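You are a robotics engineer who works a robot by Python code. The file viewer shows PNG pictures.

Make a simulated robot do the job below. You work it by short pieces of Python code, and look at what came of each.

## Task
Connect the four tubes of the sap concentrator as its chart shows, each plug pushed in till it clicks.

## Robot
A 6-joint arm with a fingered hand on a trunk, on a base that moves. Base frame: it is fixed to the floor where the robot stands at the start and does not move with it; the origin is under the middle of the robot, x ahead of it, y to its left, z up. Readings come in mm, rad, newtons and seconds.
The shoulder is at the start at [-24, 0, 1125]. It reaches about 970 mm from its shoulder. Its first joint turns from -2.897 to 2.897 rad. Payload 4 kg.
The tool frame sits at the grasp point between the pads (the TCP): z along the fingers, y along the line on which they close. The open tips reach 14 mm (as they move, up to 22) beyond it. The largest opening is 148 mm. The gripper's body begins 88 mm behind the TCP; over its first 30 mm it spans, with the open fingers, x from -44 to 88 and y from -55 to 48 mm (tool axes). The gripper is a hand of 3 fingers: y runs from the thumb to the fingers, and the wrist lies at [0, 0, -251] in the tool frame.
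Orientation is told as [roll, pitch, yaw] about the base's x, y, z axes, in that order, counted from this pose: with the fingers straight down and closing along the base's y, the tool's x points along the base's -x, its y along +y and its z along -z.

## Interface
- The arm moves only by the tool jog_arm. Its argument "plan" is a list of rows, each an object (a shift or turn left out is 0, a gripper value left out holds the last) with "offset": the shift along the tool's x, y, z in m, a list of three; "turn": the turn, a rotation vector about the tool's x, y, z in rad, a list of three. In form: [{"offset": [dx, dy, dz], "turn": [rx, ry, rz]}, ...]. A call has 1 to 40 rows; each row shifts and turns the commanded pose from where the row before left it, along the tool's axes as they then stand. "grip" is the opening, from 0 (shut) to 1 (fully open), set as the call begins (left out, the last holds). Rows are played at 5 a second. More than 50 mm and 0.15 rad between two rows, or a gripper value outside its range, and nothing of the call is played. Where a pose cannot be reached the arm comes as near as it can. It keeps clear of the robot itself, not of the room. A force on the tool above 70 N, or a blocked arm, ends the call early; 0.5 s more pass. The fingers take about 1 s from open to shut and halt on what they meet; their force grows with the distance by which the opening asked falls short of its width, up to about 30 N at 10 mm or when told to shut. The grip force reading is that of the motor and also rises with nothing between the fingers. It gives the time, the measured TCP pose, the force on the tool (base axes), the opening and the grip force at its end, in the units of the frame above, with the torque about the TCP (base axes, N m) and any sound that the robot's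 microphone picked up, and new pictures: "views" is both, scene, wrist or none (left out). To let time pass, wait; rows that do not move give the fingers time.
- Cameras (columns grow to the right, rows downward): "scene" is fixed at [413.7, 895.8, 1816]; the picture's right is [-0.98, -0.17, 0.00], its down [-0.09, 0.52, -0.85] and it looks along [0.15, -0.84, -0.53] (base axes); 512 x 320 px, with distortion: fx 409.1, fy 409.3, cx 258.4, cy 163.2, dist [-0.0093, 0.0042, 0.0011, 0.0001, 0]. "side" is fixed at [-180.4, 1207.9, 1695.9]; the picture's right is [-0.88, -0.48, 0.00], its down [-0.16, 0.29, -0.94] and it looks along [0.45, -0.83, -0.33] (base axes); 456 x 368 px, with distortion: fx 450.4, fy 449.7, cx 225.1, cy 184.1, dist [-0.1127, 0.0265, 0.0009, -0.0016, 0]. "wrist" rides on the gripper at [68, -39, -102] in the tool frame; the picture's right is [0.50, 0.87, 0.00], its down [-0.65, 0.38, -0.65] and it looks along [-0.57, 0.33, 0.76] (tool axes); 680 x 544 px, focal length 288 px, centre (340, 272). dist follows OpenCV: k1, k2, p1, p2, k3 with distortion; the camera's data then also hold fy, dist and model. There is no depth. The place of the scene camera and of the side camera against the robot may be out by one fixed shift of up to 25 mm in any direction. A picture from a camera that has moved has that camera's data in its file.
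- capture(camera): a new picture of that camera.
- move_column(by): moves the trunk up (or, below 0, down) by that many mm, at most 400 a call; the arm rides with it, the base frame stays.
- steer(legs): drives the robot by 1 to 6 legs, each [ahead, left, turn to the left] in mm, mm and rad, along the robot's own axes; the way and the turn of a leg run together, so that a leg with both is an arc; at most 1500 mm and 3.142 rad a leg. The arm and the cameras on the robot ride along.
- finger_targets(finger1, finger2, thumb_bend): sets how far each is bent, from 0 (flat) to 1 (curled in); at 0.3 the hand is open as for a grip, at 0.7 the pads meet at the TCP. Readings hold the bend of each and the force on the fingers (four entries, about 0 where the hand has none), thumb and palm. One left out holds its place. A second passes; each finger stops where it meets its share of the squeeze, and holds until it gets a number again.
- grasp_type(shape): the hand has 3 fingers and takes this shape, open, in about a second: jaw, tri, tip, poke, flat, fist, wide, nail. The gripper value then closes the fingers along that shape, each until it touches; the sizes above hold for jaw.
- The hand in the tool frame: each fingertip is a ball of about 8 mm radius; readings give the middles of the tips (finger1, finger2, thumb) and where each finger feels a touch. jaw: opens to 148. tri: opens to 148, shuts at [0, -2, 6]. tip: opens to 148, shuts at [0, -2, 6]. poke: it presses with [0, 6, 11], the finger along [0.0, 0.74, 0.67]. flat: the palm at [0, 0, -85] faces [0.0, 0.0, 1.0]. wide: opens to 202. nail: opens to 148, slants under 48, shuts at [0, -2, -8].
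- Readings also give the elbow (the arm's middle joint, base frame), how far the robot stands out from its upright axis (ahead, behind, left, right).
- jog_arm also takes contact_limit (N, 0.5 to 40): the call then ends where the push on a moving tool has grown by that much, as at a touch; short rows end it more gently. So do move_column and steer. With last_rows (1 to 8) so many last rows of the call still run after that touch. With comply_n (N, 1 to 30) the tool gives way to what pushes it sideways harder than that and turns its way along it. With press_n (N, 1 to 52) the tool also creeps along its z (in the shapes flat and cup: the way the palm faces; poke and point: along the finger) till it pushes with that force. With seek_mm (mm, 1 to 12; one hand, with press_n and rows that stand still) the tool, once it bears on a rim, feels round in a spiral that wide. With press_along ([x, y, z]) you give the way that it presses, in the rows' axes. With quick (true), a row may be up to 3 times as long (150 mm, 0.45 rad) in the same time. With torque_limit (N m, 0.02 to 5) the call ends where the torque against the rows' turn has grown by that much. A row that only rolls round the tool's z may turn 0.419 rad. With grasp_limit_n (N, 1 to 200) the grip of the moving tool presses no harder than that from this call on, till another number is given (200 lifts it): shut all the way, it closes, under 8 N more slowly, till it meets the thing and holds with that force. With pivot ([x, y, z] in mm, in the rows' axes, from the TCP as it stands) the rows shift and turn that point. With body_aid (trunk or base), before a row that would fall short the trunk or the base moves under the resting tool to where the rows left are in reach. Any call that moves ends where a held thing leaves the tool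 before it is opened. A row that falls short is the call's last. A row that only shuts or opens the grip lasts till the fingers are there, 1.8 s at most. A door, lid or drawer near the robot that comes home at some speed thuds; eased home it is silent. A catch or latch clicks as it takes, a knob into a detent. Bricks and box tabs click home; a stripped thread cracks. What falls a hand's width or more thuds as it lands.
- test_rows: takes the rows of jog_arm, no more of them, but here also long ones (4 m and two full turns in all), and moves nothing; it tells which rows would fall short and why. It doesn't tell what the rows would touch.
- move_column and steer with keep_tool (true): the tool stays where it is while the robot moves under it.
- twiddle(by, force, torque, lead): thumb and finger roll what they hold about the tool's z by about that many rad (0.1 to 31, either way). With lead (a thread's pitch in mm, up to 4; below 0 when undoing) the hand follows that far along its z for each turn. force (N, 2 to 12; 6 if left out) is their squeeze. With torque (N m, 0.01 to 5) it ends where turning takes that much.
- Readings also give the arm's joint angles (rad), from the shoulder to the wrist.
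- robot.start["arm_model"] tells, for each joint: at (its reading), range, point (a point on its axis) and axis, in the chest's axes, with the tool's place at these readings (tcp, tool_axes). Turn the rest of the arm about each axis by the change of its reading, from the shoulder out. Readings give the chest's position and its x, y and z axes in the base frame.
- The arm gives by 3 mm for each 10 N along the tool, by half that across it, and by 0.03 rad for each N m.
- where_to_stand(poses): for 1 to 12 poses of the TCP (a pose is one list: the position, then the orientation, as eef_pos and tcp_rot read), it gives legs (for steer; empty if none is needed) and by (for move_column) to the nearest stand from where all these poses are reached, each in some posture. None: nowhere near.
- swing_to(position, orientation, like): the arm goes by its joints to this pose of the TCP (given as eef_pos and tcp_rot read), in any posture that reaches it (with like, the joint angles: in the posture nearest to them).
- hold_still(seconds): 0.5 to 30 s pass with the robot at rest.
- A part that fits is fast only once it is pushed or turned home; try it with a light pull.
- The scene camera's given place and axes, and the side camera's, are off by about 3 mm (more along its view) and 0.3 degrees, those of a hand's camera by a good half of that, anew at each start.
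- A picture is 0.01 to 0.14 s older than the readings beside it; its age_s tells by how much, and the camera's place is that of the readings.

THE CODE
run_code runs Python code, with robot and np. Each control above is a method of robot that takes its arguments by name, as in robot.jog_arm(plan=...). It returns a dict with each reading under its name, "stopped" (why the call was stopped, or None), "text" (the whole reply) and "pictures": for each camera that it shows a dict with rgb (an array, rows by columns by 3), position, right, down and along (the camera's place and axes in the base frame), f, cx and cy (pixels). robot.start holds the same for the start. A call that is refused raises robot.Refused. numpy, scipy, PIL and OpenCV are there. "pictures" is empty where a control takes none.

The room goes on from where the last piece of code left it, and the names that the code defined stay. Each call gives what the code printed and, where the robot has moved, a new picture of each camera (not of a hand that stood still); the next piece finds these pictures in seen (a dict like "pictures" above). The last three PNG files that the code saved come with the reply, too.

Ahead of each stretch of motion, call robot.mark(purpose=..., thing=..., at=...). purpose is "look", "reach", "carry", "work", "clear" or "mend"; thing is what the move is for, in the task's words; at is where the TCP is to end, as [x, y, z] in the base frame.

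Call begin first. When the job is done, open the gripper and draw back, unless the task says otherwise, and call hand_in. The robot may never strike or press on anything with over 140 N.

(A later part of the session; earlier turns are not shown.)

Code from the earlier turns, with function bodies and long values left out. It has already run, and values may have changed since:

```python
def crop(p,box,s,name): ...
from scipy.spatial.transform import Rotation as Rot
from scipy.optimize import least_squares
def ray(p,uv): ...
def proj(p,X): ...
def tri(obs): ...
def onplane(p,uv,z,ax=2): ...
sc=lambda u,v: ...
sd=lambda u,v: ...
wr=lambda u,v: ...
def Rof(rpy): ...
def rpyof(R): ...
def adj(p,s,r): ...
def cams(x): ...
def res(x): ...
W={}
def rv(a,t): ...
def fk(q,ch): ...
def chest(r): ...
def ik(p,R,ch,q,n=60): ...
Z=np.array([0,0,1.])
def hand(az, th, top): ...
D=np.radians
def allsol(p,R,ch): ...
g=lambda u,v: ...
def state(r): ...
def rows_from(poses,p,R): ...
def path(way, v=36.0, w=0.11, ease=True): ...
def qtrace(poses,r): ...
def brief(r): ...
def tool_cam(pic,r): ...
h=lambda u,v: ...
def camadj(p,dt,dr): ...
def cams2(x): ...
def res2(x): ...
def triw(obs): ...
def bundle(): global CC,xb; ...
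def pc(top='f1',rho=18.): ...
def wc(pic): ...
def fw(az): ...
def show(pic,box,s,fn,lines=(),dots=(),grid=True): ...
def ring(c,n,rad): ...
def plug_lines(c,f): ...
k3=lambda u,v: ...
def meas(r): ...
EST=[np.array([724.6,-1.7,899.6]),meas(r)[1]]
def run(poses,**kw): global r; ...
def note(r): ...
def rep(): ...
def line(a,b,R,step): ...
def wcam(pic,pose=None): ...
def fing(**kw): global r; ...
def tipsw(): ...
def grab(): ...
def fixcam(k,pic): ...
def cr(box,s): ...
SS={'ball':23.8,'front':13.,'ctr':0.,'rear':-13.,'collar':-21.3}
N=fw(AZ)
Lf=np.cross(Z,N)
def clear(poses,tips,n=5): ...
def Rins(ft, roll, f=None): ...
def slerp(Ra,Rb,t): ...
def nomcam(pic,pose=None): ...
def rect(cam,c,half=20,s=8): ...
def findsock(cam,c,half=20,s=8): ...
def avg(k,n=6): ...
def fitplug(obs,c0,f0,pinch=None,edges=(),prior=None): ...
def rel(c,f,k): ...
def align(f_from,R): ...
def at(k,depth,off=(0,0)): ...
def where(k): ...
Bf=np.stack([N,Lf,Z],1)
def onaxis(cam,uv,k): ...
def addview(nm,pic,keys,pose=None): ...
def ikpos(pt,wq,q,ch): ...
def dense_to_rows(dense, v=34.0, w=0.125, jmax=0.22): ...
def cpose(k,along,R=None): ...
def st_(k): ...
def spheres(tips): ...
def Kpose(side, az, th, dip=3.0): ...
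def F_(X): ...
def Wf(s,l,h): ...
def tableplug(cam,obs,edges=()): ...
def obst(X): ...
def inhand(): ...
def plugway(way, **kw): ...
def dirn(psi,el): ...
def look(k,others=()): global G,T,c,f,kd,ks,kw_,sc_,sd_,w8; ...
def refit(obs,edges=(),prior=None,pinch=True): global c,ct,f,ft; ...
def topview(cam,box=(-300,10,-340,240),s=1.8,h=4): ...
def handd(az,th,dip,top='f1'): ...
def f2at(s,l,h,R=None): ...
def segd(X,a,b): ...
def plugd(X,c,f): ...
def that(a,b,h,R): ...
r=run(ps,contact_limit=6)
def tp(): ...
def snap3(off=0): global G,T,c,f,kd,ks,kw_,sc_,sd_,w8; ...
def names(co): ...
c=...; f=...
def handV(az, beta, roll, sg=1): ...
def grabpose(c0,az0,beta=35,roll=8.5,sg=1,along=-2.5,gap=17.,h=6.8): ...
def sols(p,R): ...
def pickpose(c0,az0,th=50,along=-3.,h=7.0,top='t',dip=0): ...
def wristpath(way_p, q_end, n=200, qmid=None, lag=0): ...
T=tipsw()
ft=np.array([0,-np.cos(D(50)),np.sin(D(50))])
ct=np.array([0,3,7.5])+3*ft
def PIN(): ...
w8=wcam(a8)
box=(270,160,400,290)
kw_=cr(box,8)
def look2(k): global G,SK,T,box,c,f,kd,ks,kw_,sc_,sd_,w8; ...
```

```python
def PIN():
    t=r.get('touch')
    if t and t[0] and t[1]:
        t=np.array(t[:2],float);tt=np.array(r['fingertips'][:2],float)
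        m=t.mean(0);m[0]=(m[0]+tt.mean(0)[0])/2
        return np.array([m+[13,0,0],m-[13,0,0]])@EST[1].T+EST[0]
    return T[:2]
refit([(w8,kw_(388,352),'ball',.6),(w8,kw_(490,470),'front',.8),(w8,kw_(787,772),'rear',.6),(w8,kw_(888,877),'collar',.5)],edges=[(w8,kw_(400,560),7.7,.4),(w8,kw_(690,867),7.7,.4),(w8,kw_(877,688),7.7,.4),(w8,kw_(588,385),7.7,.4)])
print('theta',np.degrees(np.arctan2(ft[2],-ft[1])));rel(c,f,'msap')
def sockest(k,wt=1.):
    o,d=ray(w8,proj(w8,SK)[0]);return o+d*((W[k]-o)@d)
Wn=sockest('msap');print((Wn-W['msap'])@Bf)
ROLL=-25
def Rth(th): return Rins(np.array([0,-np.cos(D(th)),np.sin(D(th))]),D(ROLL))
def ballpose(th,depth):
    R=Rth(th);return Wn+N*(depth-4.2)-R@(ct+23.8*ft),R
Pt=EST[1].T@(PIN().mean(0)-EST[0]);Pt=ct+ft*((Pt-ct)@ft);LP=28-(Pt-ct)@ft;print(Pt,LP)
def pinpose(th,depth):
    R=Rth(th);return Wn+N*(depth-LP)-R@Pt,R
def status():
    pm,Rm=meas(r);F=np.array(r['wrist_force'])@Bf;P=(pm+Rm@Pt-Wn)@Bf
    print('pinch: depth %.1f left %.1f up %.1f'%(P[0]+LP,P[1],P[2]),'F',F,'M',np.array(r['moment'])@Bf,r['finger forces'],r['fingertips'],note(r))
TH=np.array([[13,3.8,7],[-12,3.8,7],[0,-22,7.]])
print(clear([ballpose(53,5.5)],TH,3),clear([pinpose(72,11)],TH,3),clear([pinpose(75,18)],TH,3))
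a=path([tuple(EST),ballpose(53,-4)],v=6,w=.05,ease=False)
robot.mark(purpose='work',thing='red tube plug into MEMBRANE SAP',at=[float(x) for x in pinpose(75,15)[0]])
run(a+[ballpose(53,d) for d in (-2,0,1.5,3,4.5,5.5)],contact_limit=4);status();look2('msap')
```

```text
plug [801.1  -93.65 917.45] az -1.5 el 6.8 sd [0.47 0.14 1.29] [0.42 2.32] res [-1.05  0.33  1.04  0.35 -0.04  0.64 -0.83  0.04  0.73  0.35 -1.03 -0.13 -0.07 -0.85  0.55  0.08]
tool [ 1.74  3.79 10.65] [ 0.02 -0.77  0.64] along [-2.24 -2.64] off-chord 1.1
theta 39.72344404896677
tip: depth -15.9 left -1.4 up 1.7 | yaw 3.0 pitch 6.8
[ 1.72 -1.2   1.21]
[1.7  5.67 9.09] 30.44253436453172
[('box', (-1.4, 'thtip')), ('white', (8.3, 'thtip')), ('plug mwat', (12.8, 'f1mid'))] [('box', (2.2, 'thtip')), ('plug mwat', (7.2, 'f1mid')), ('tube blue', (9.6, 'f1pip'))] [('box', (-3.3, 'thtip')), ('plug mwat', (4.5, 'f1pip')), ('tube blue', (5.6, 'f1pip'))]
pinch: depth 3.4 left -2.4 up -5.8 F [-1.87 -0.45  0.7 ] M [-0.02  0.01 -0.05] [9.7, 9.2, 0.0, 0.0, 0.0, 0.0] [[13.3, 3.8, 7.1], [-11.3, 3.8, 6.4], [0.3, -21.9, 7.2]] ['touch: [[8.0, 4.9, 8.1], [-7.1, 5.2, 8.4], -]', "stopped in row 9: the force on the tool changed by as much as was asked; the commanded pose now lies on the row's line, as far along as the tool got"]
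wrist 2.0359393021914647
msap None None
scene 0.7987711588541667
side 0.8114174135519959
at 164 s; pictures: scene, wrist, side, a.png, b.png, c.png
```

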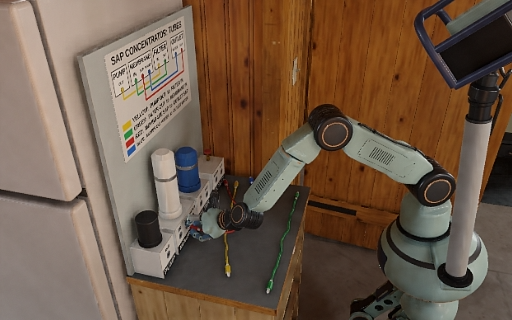

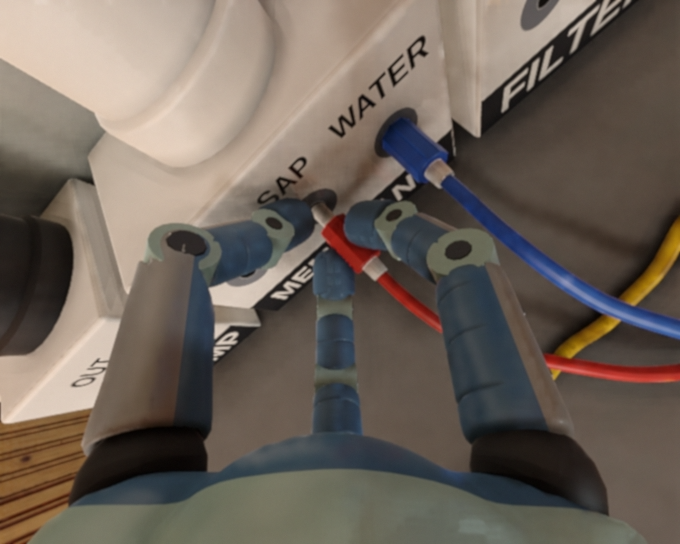

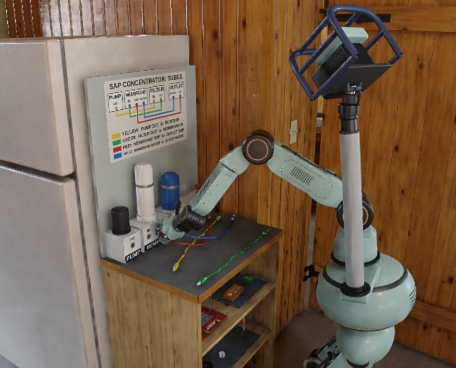

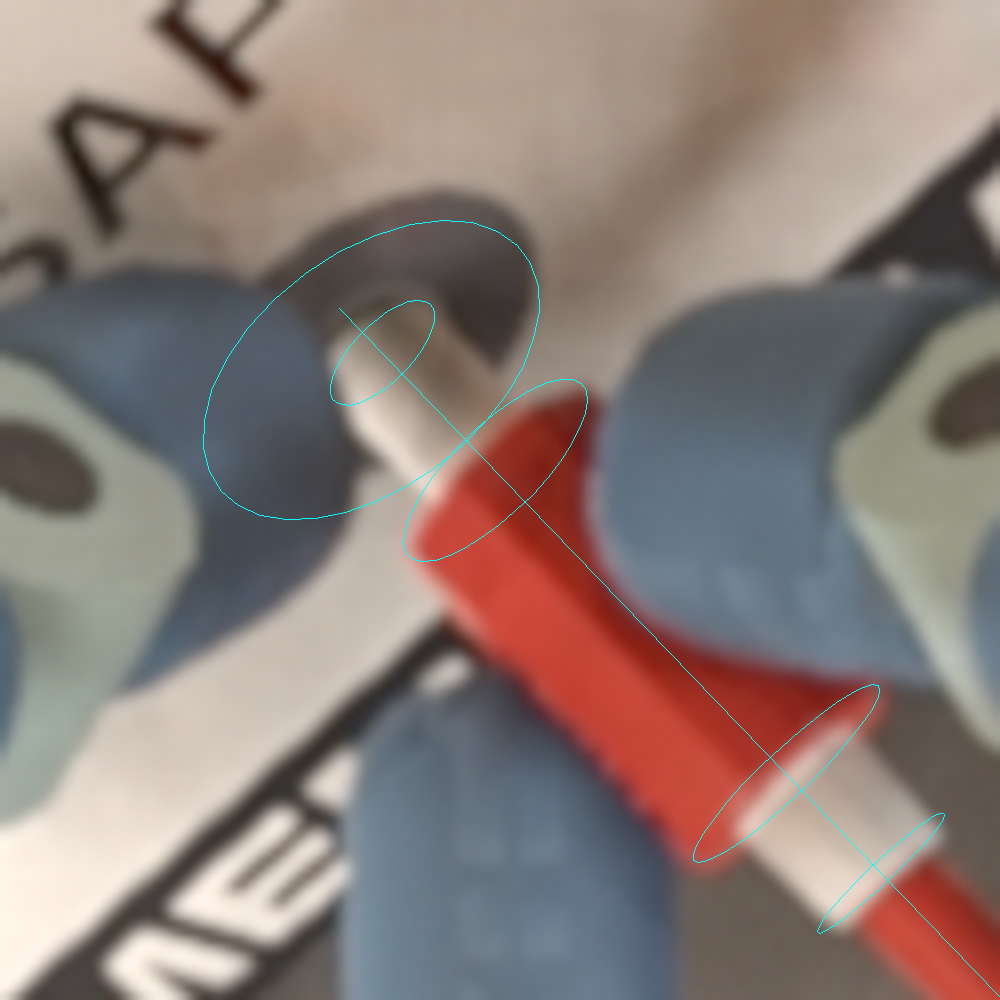

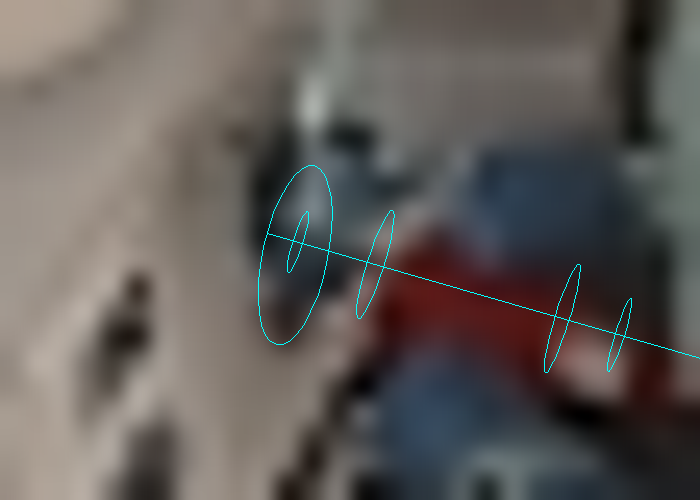

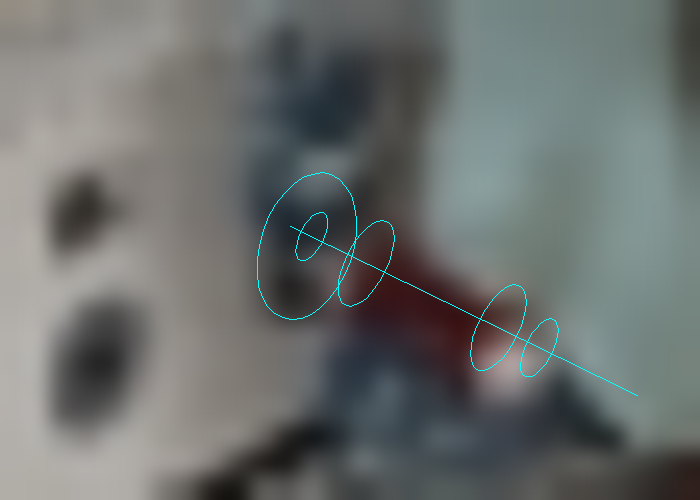

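```python
def blend(th,depth,u):
    # u=0: plug as it sits in the pinch at entry; u=1: pinch on the socket's axis
    R=Rth(th);off=(ballpose(TH0,depth)[0]+Rth(TH0)@Pt)-(Wn+N*(depth-LP));return Wn+N*(depth-LP)+off*(1-u)-R@Pt,R
TH0=53
run([blend(53,4.5,0),blend(54,5.5,.05),blend(56,6.5,.2),blend(59,7.5,.45),blend(62,8.5,.75),blend(65,9.5,1),blend(67,10,1)],contact_limit=7);status();look2('msap')
```

```text
pinch: depth 5.0 left -0.7 up -2.4 F [-2.64 -0.81  0.1 ] M [ 0.03  0.02 -0.06] [9.2, 8.5, 0.0, 0.0, 0.1, 0.0] [[12.6, 5.1, 6.4], [-10.4, 5.3, 7.0], [0.4, -21.0, 6.6]] ['touch: [[7.6, 5.5, 7.9], [-5.6, 6.5, 8.0], -]', "stopped in row 7: the force on the tool changed by as much as was asked; the commanded pose now lies on the row's line, as far along as the tool got"]
wrist 4.647603085351788
msap [-0.   -1.37  1.66] (25, array([ 1.37, -1.66, 11.8 ]), np.float64(0.04))
scene 0.7995279947916667
side 0.8144883835494533
at 166 s; pictures: scene, wrist, side, a.png, b.png, c.png
```

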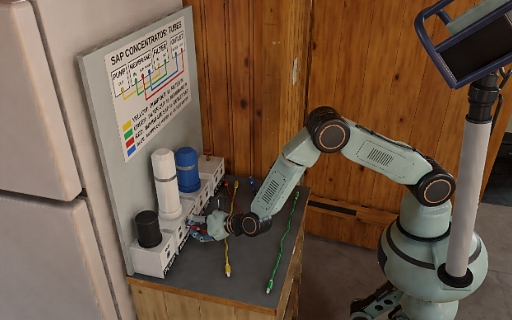

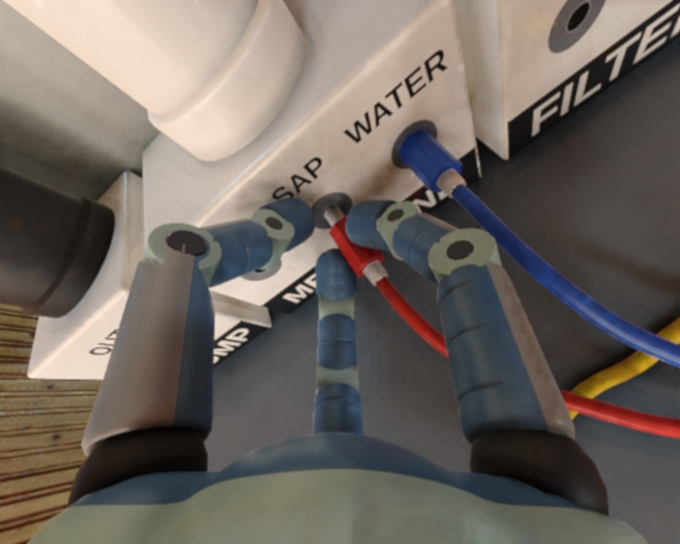

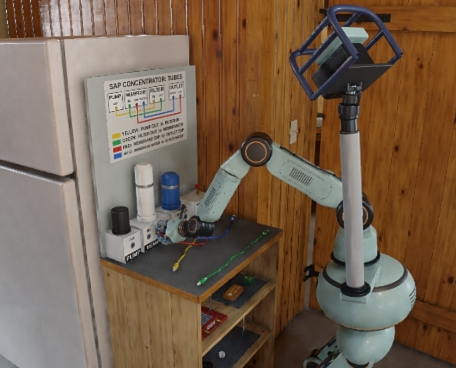

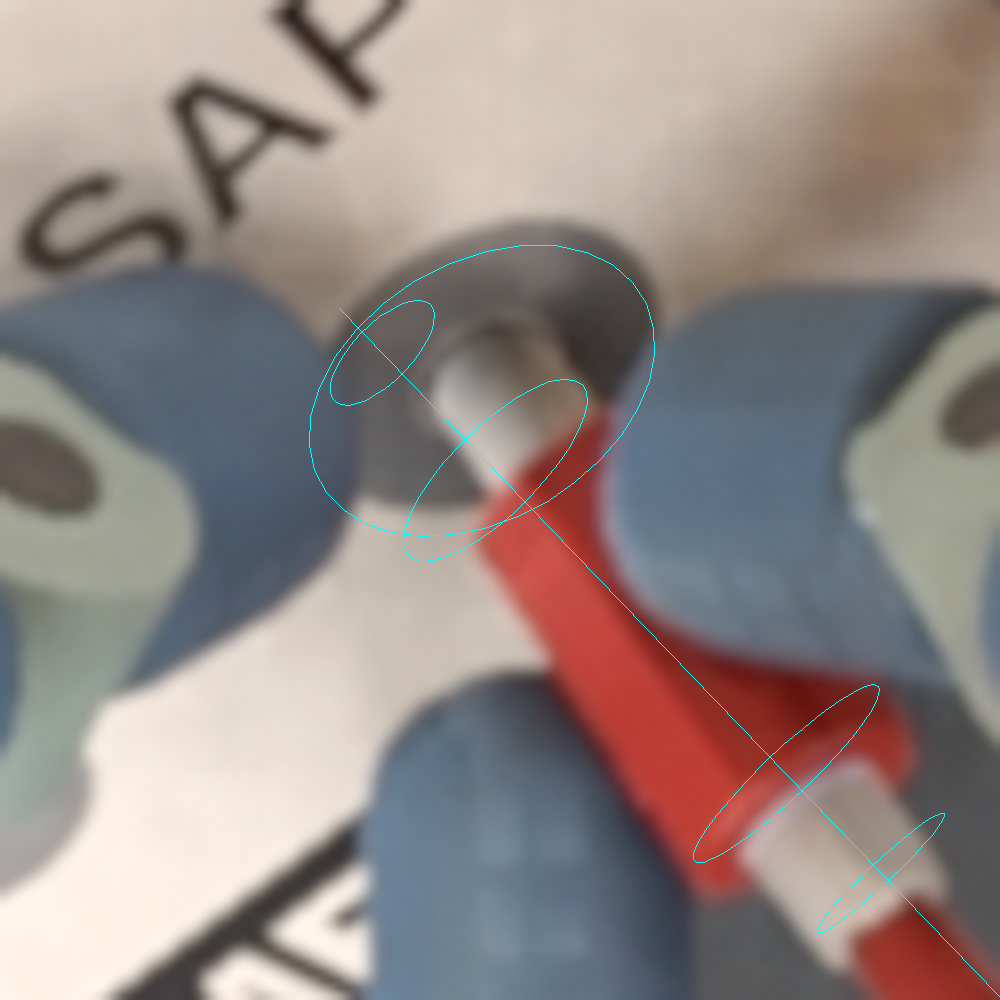

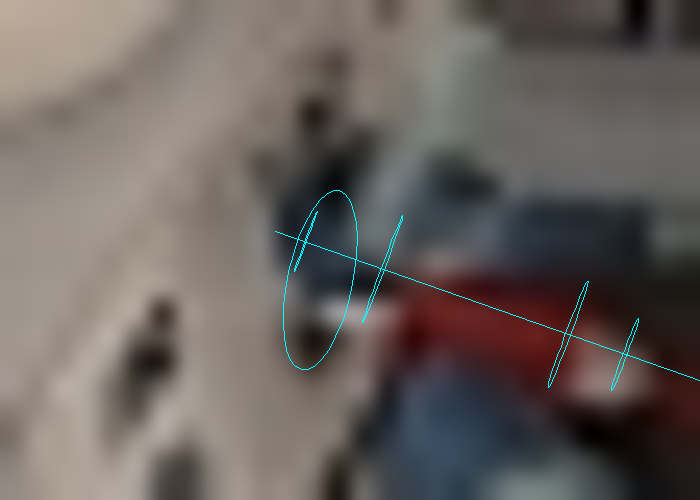

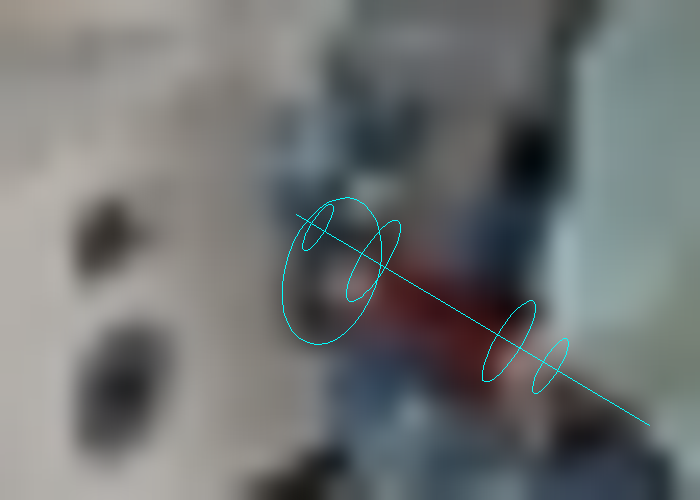

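```python
f=dirn(0,4);c=Wn-f*24
refit([(w8,kw_(497,385),'ball',.8),(w8,kw_(805,815),'rear',.6),(w8,kw_(893,932),'collar',.5)],edges=[(w8,kw_(480,530),7.7,.4),(w8,kw_(700,892),7.7,.4),(w8,kw_(915,745),7.7,.4)])
print('theta',np.degrees(np.arctan2(ft[2],-ft[1])));Wn2=sockest('msap');print((Wn2-W['msap'])@Bf,(c+f*23.8-Wn2)@Bf);rel(c,f,'msap')
show(w8,box,8,'a.png',plug_lines(c,f)+[ring(Wn2,N,11.8),np.array([Wn2,Wn2-N*50])])
print(np.degrees(Rot.from_matrix(Rth(67).T@EST[1]).as_rotvec()),(EST[0]+EST[1]@Pt-Wn)@Bf+[LP,0,0])
```

```text
plug [820.56 -95.33 916.38] az -1.6 el 8.7 sd [0.86 0.22 1.28] [0.57 1.76] res [ 0.87 -0.64  1.    0.62 -0.99 -0.34 -1.9   0.84  0.   -1.05 -0.99  1.02  0.13]
tool [2.05 7.4  9.51] [ 0.03 -0.58  0.81] along [-0.16 -0.81] off-chord 2.0
theta 54.60592539940711
[ 0.95 -1.17  0.67] [-1.58 -0.6   0.3 ]
tip: depth 3.5 left -1.6 up 1.6 | yaw 2.9 pitch 8.7
[-3.26 -0.2  -0.32] [ 4.99 -0.69 -2.42]
at 166 s; pictures: a.png
```

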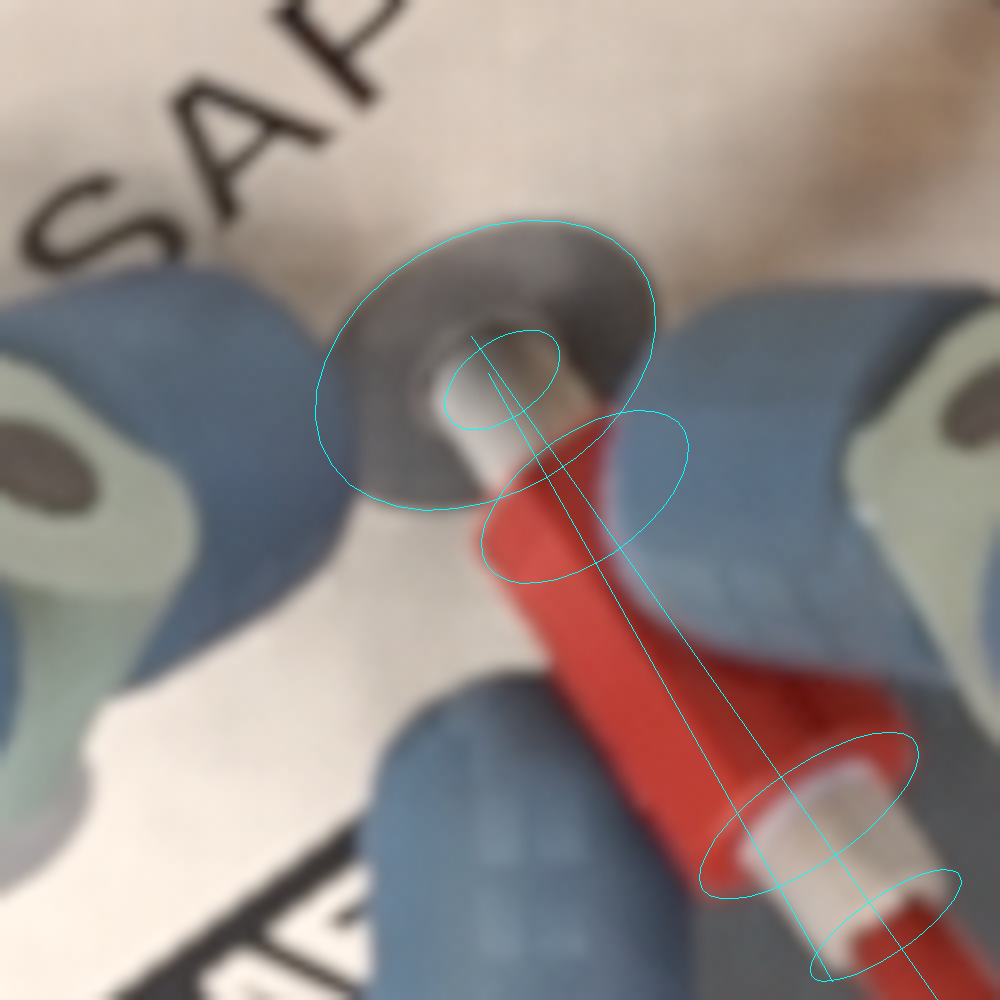

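```python
fing(thumb_bend=.672)
Wn=Wn2;Pt=ct+ft*-.5;LP=28.5
status()
e0=(EST[0]+EST[1]@Pt-Wn)@Bf+[LP,0,0];print(e0)
def pinoff(th,depth,dl=0,du=0):
    p,R=pinpose(th,depth);return p+Lf*dl+Z*du,R
d0=e0[0]
run([pinoff(63.5,d0,e0[1]*.6,e0[2]*.6),pinoff(63,d0,e0[1]*.25,e0[2]*.25),pinoff(63,d0+.3,.2,.5)]+[pinoff(63,d0+x,.2,.5) for x in (1.5,3,4.5,6,7.5)],contact_limit=7);status();look2('msap')
```

```text
pinch: depth 3.0 left -1.9 up -3.2 F [-2.64 -0.81  0.1 ] M [-0.02  0.05 -0.01] [9.2, 8.4, 0.0, 0.0, 0.0, 0.0] [[12.6, 5.1, 6.4], [-10.4, 5.3, 7.0], [0.2, -13.8, 5.8]] ['mean force: [-2.9, -0.56, -0.01]', 'touch: [[8.3, 7.3, 8.0], [-6.4, 5.5, 7.7], -]']
[ 2.93 -1.81 -3.39]
pinch: depth 8.9 left 1.0 up 2.6 F [-6.36 -0.8   1.7 ] M [-0.03  0.06 -0.07] [9.8, 7.9, 0.1, 0.0, 0.0, 0.0] [[12.5, 5.3, 6.7], [-9.5, 2.9, 7.2], [0.2, -13.8, 5.8]] ['touch: [[9.2, 8.2, 14.2], [-6.3, 7.2, 13.8], -]']
wrist 4.3145265643021915
msap [-0.   -2.17  1.48] (17, array([ 2.17, -1.48, 11.68]), np.float64(0.05))
scene 0.7980977376302083
side 0.8111333587592169
at 169 s; pictures: scene, wrist, side, a.png, b.png, c.png
```

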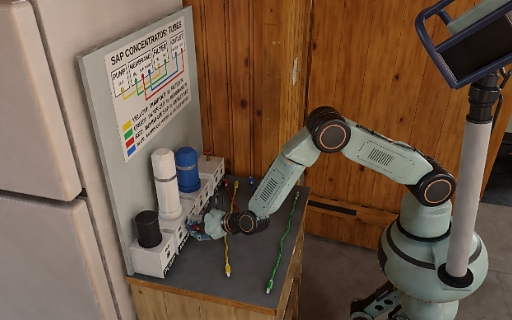

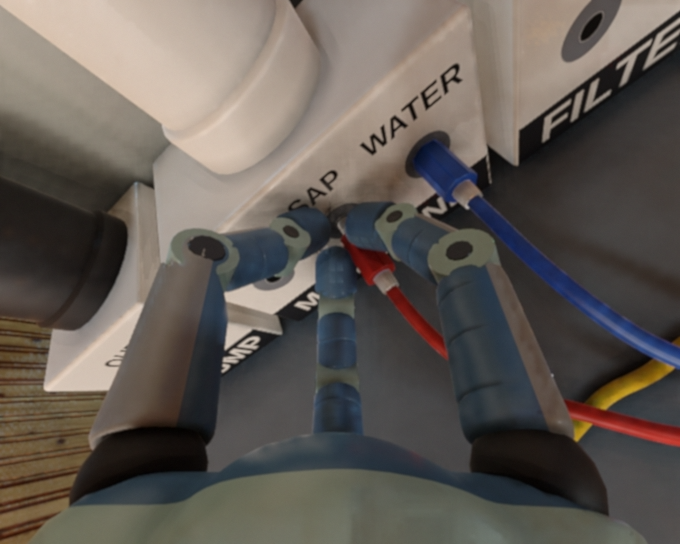

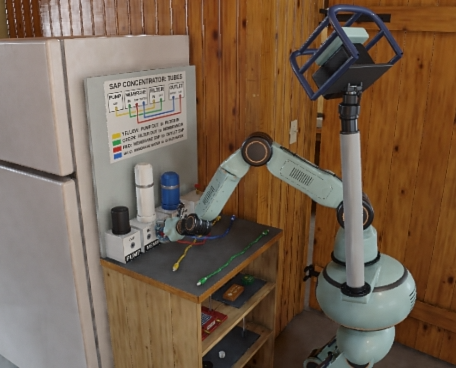

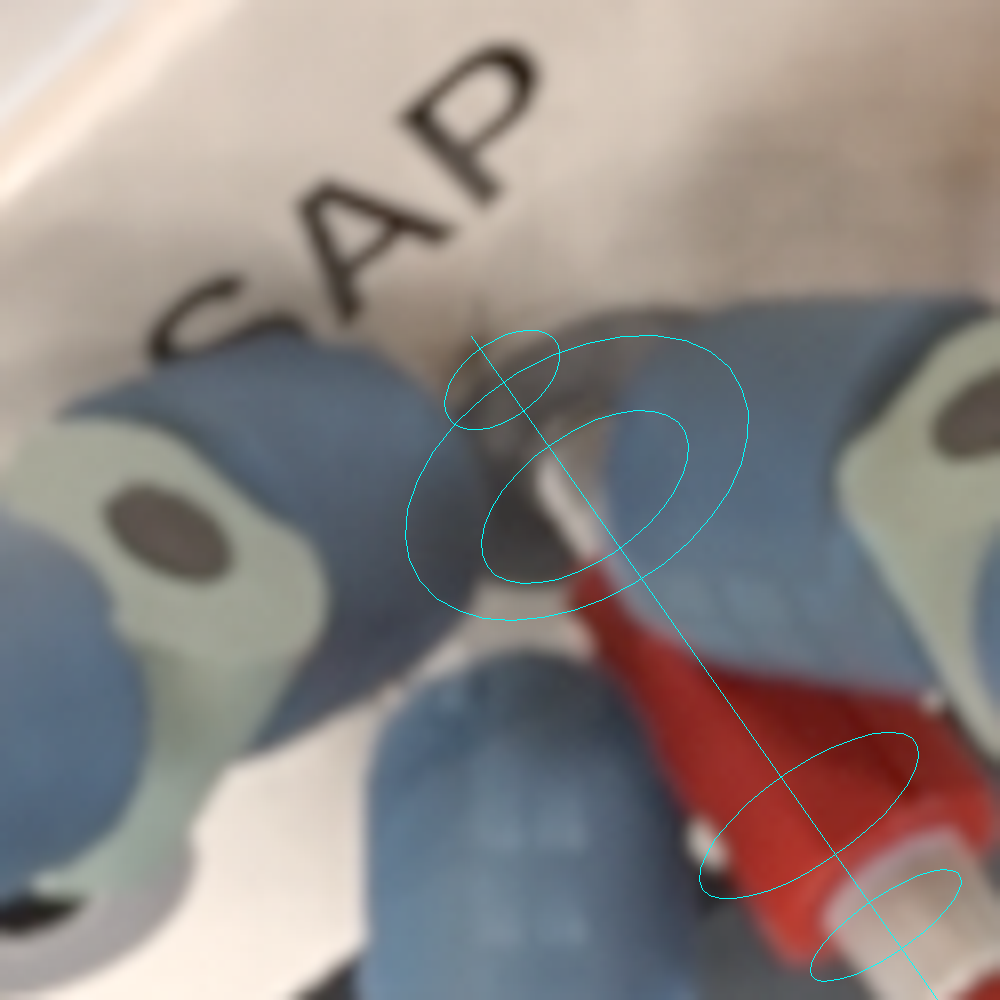

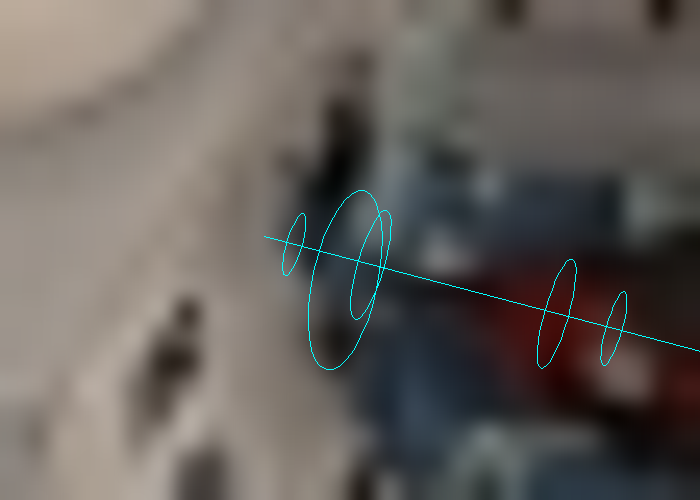

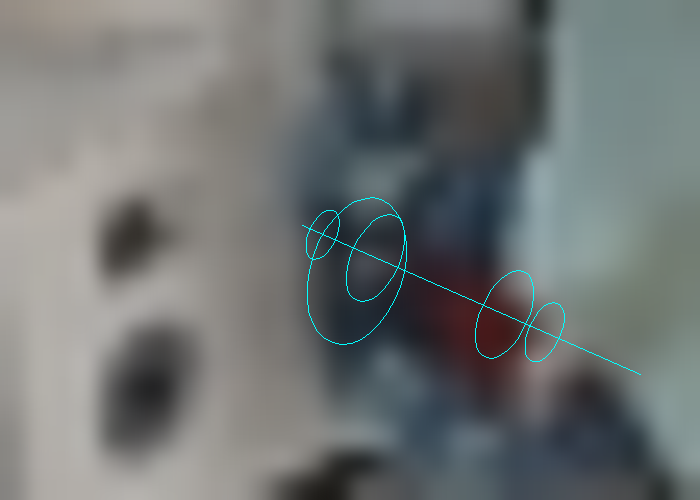

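```python
a8=robot.capture(camera='wrist');print(a8['touch'] if 'touch' in a8 else a8.keys());a8=a8['pictures']['wrist']
a8['rgb']=np.clip((a8['rgb']/255.)**.7*300,0,255).astype(np.uint8);w8=wcam(a8,meas(r))
box=(295,185,420,310);kw_=cr(box,8);o,d=ray(w8,proj(wcam(a8),SK)[0]);Wn3=o+d*((W['msap']-o)@d);print((Wn3-W['msap'])@Bf)
show(w8,box,8,'a.png',[ring(Wn3,N,11.8),np.array([Wn3,Wn3-N*50]),ring(Wn3-N*38,N,7.7),ring(Wn3-N*46.3,N,5)],dots=list(tipsw()))
```

```text
dict_keys(['stopped', 'text', 'taken', 'pictures'])
[ 0.97 -0.89  0.68]
at 169 s; pictures: a.png
```

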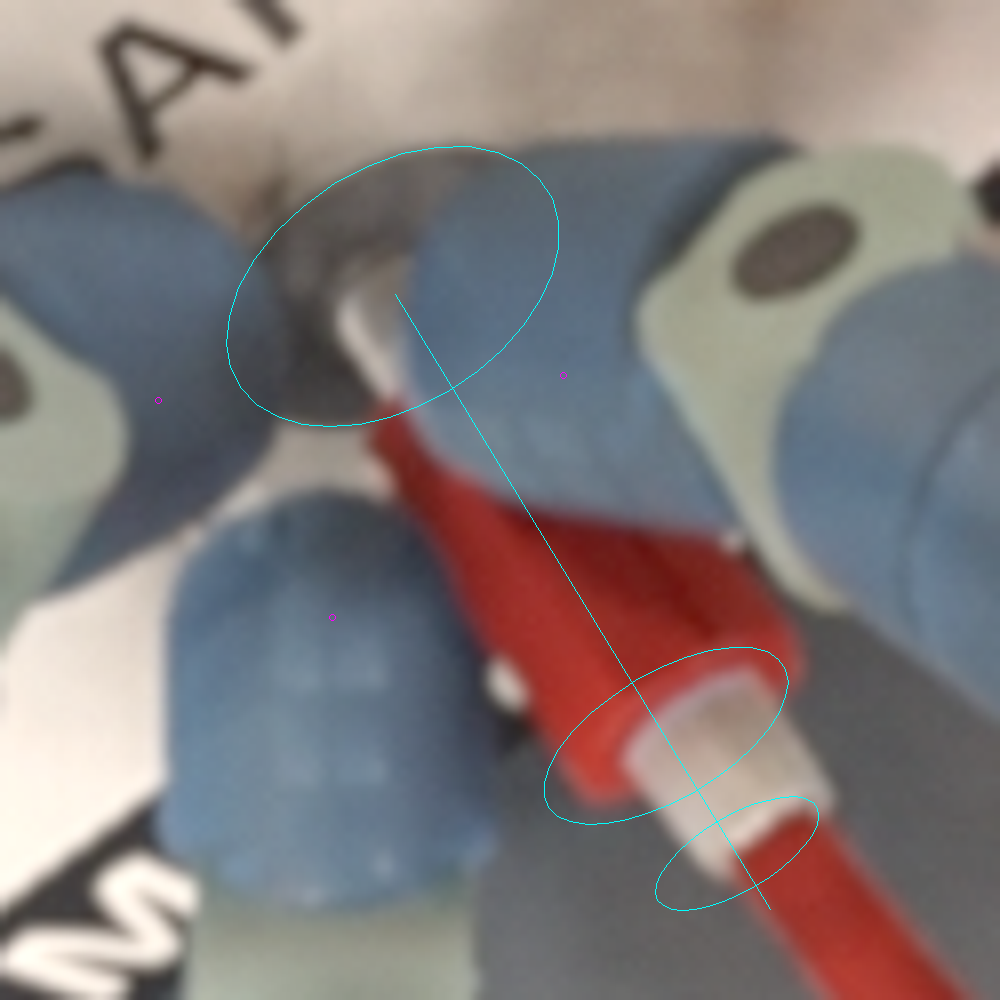

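```python
a8=avg('wrist',5);a8['rgb']=np.clip((a8['rgb']/255.)**.7*300,0,255).astype(np.uint8);w8=wcam(a8,meas(r))
sc_,sd_=fixcam('scene',avg('scene',6)),fixcam('side',avg('side',6))
obs=[(w8,kw_(690,716),'rear',.7),(w8,kw_(775,838),'collar',.6)]
edges=[(w8,kw_(367,437),7.7),(w8,kw_(450,580),7.7),(w8,kw_(578,790),7.7),(w8,kw_(803,648),7.7),(w8,kw_(338,320),4.3),(w8,kw_(385,395),4.3),(w8,kw_(625,762),5.3),(w8,kw_(755,672),5.3)]
def mouthfit(obs,edges,Wc):
    def dec(x):
        f=dirn(x[1],x[2]);return Wc+N*x[0]+Lf*x[3]+Z*x[4]-f*23.8,f
    def rs(x):
        c,f=dec(x);o=[]
        for cam,uv,s_,sg in obs:o+=list((proj(cam,c+f*SS[s_])[0]-uv)/sg)
        for cam,uv,rad in edges:
            oo,d=ray(cam,uv);n=np.cross(d,f);o.append((abs((c-oo)@n)/np.linalg.norm(n)-rad-x[5])/.3)
        return np.r_[o,x[3]/.6,x[4]/.6,x[5]/.25]
    s=least_squares(rs,[-1,0,4,0,0,0]);print(s.x,np.sqrt(np.diag(np.linalg.inv(s.jac.T@s.jac))),s.fun);return dec(s.x)
c,f=mouthfit(obs,edges,Wn3)
pm,Rm=meas(r);print('tool',Rm.T@(c-pm),Rm.T@f)
show(w8,box,8,'a.png',plug_lines(c,f))
for cam,fn in((sc_,'b.png'),(sd_,'c.png')):
    u,v=proj(cam,c)[0].round().astype(int);b=(u-16,v-12,u+16,v+12);cam=dict(cam);cam['rgb']=np.clip((cam['rgb']/255.)**.7*300,0,255).astype(np.uint8);show(cam,b,25,fn,plug_lines(c,f))
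for t in np.array(r['touch'][:2]): d=pm+Rm@t-c;print('touch along %.1f'%(d@f),'left %.1f up %.1f'%(d@Lf,d[2]))
```

```text
wrist 3.6222822952710496
scene 0.798455810546875
side 0.8116458492245106
[ 0.96  1.4   7.88 -0.11  0.02 -0.27] [1.89 1.35 7.71 0.25 0.59 0.22] [ 0.61  1.04 -0.77 -0.66 -2.06 -0.17  1.38  0.7   0.56  1.13 -1.33 -1.47 -0.19  0.03 -1.07]
tool [ 0.85 14.31  9.15] [ 0.03 -0.57  0.82]
touch along 7.9 left -6.3 up 6.4
touch along 7.6 left 8.3 up 0.9
at 169 s; pictures: a.png, b.png, c.png
```

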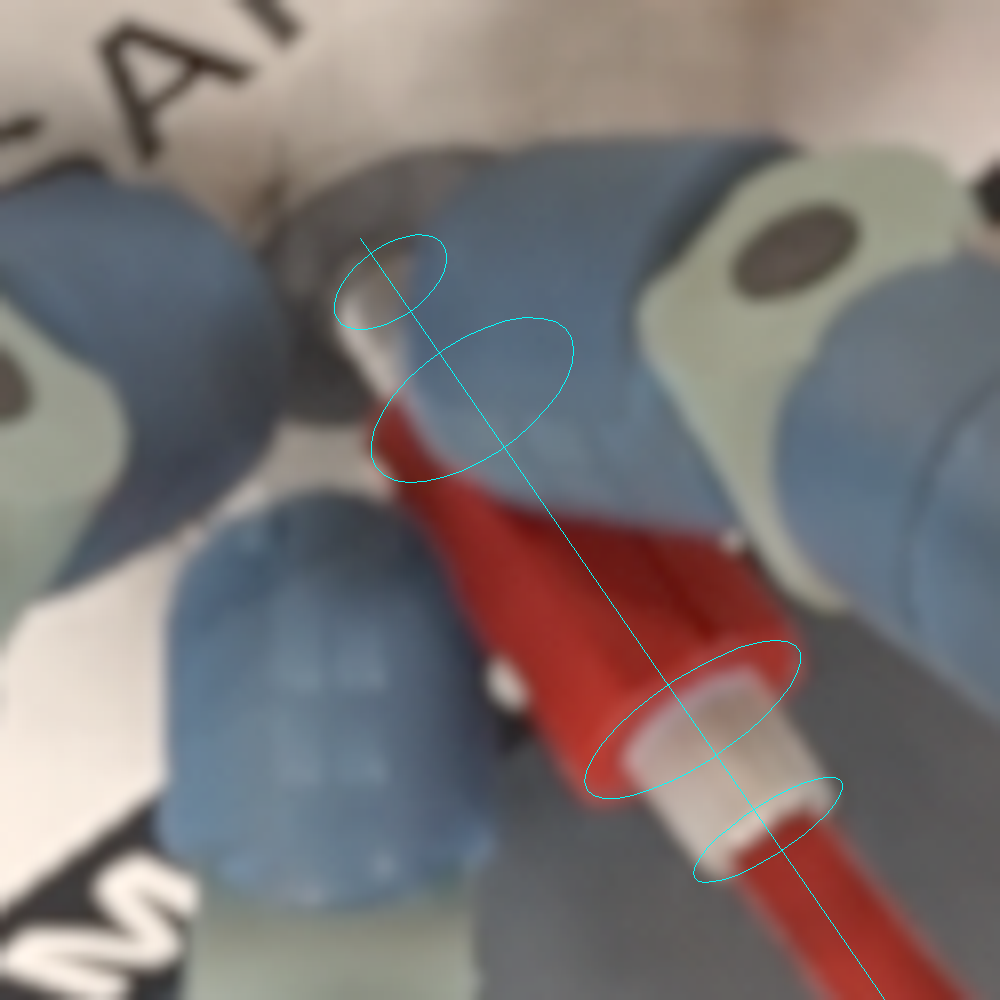

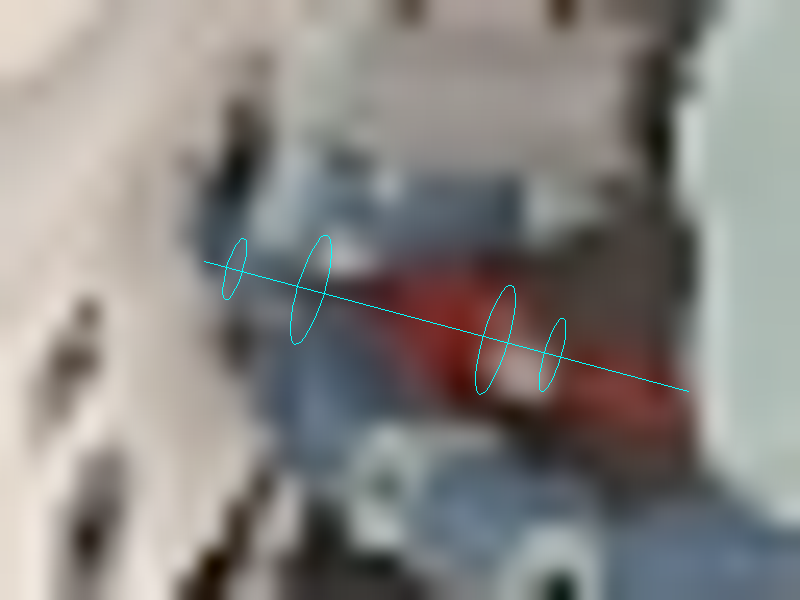

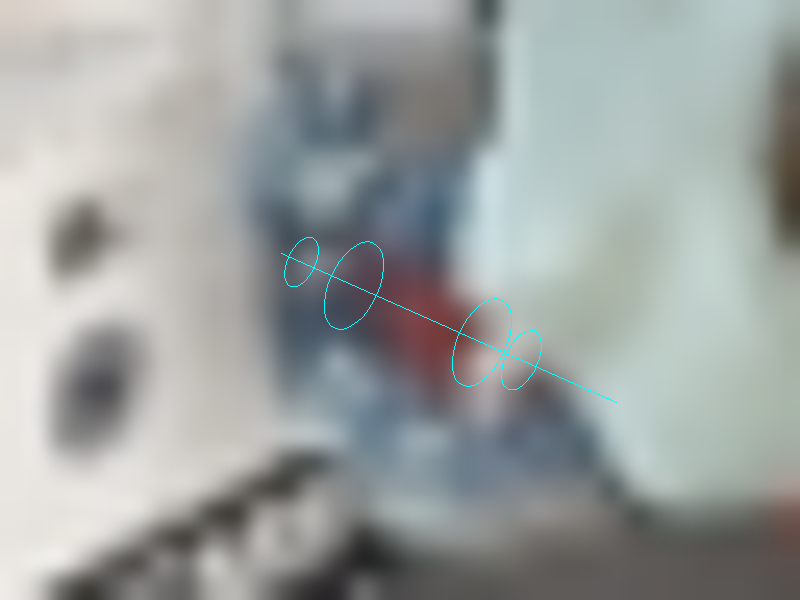

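```python
def crop_at(cam,X,hw=(16,12),s=25):
    u,v=proj(cam,X)[0].round().astype(int);b=(u-hw[0],v-hw[1],u+hw[0],v+hw[1]);return b,cr(b,s)
b1,ks=crop_at(sc_,c);b2,kd=crop_at(sd_,c);SS['cm']=-17.
c_old=c.copy()
c,f=mouthfit(obs+[(sc_,ks(525,370),'cm',.35),(sd_,kd(492,378),'cm',.6)],edges,Wn3)
print('tool',Rm.T@(c-pm),Rm.T@f)
show(w8,box,8,'a.png',plug_lines(c,f))
for cam,fn in((sc_,'b.png'),(sd_,'c.png')):
    b,_=crop_at(cam,c_old+Lf*-15,(30,26));cam=dict(cam);cam['rgb']=np.clip((cam['rgb']/255.)**.7*300,0,255).astype(np.uint8)
    show(cam,b,16,fn,plug_lines(c,f)+plug_lines(W['mwat']-N*13,N)+[ring(W['min'],N,11.8),ring(W['pump'],N,11.8)])
for t in np.array(r['touch'][:2]): d=pm+Rm@t-c;print('touch along %.1f'%(d@f),'left %.1f up %.1f'%(d@Lf,(d-f*(d@f))[2]))
```

```text
[ 1.85  0.66 12.27 -0.15 -0.   -0.16] [0.39 0.5  1.84 0.25 0.59 0.13] [ 0.73  1.21 -0.73 -0.5  -1.2  -0.5   0.11 -0.67 -2.06 -0.07  1.64  0.94  0.5   1.08 -1.32 -1.48 -0.25 -0.   -0.65]
tool [-0.15 15.13 10.92] [ 0.08 -0.62  0.78]
touch along 7.6 left -6.5 up 6.6
touch along 6.7 left 8.0 up 1.3
at 169 s; pictures: a.png, b.png, c.png
```

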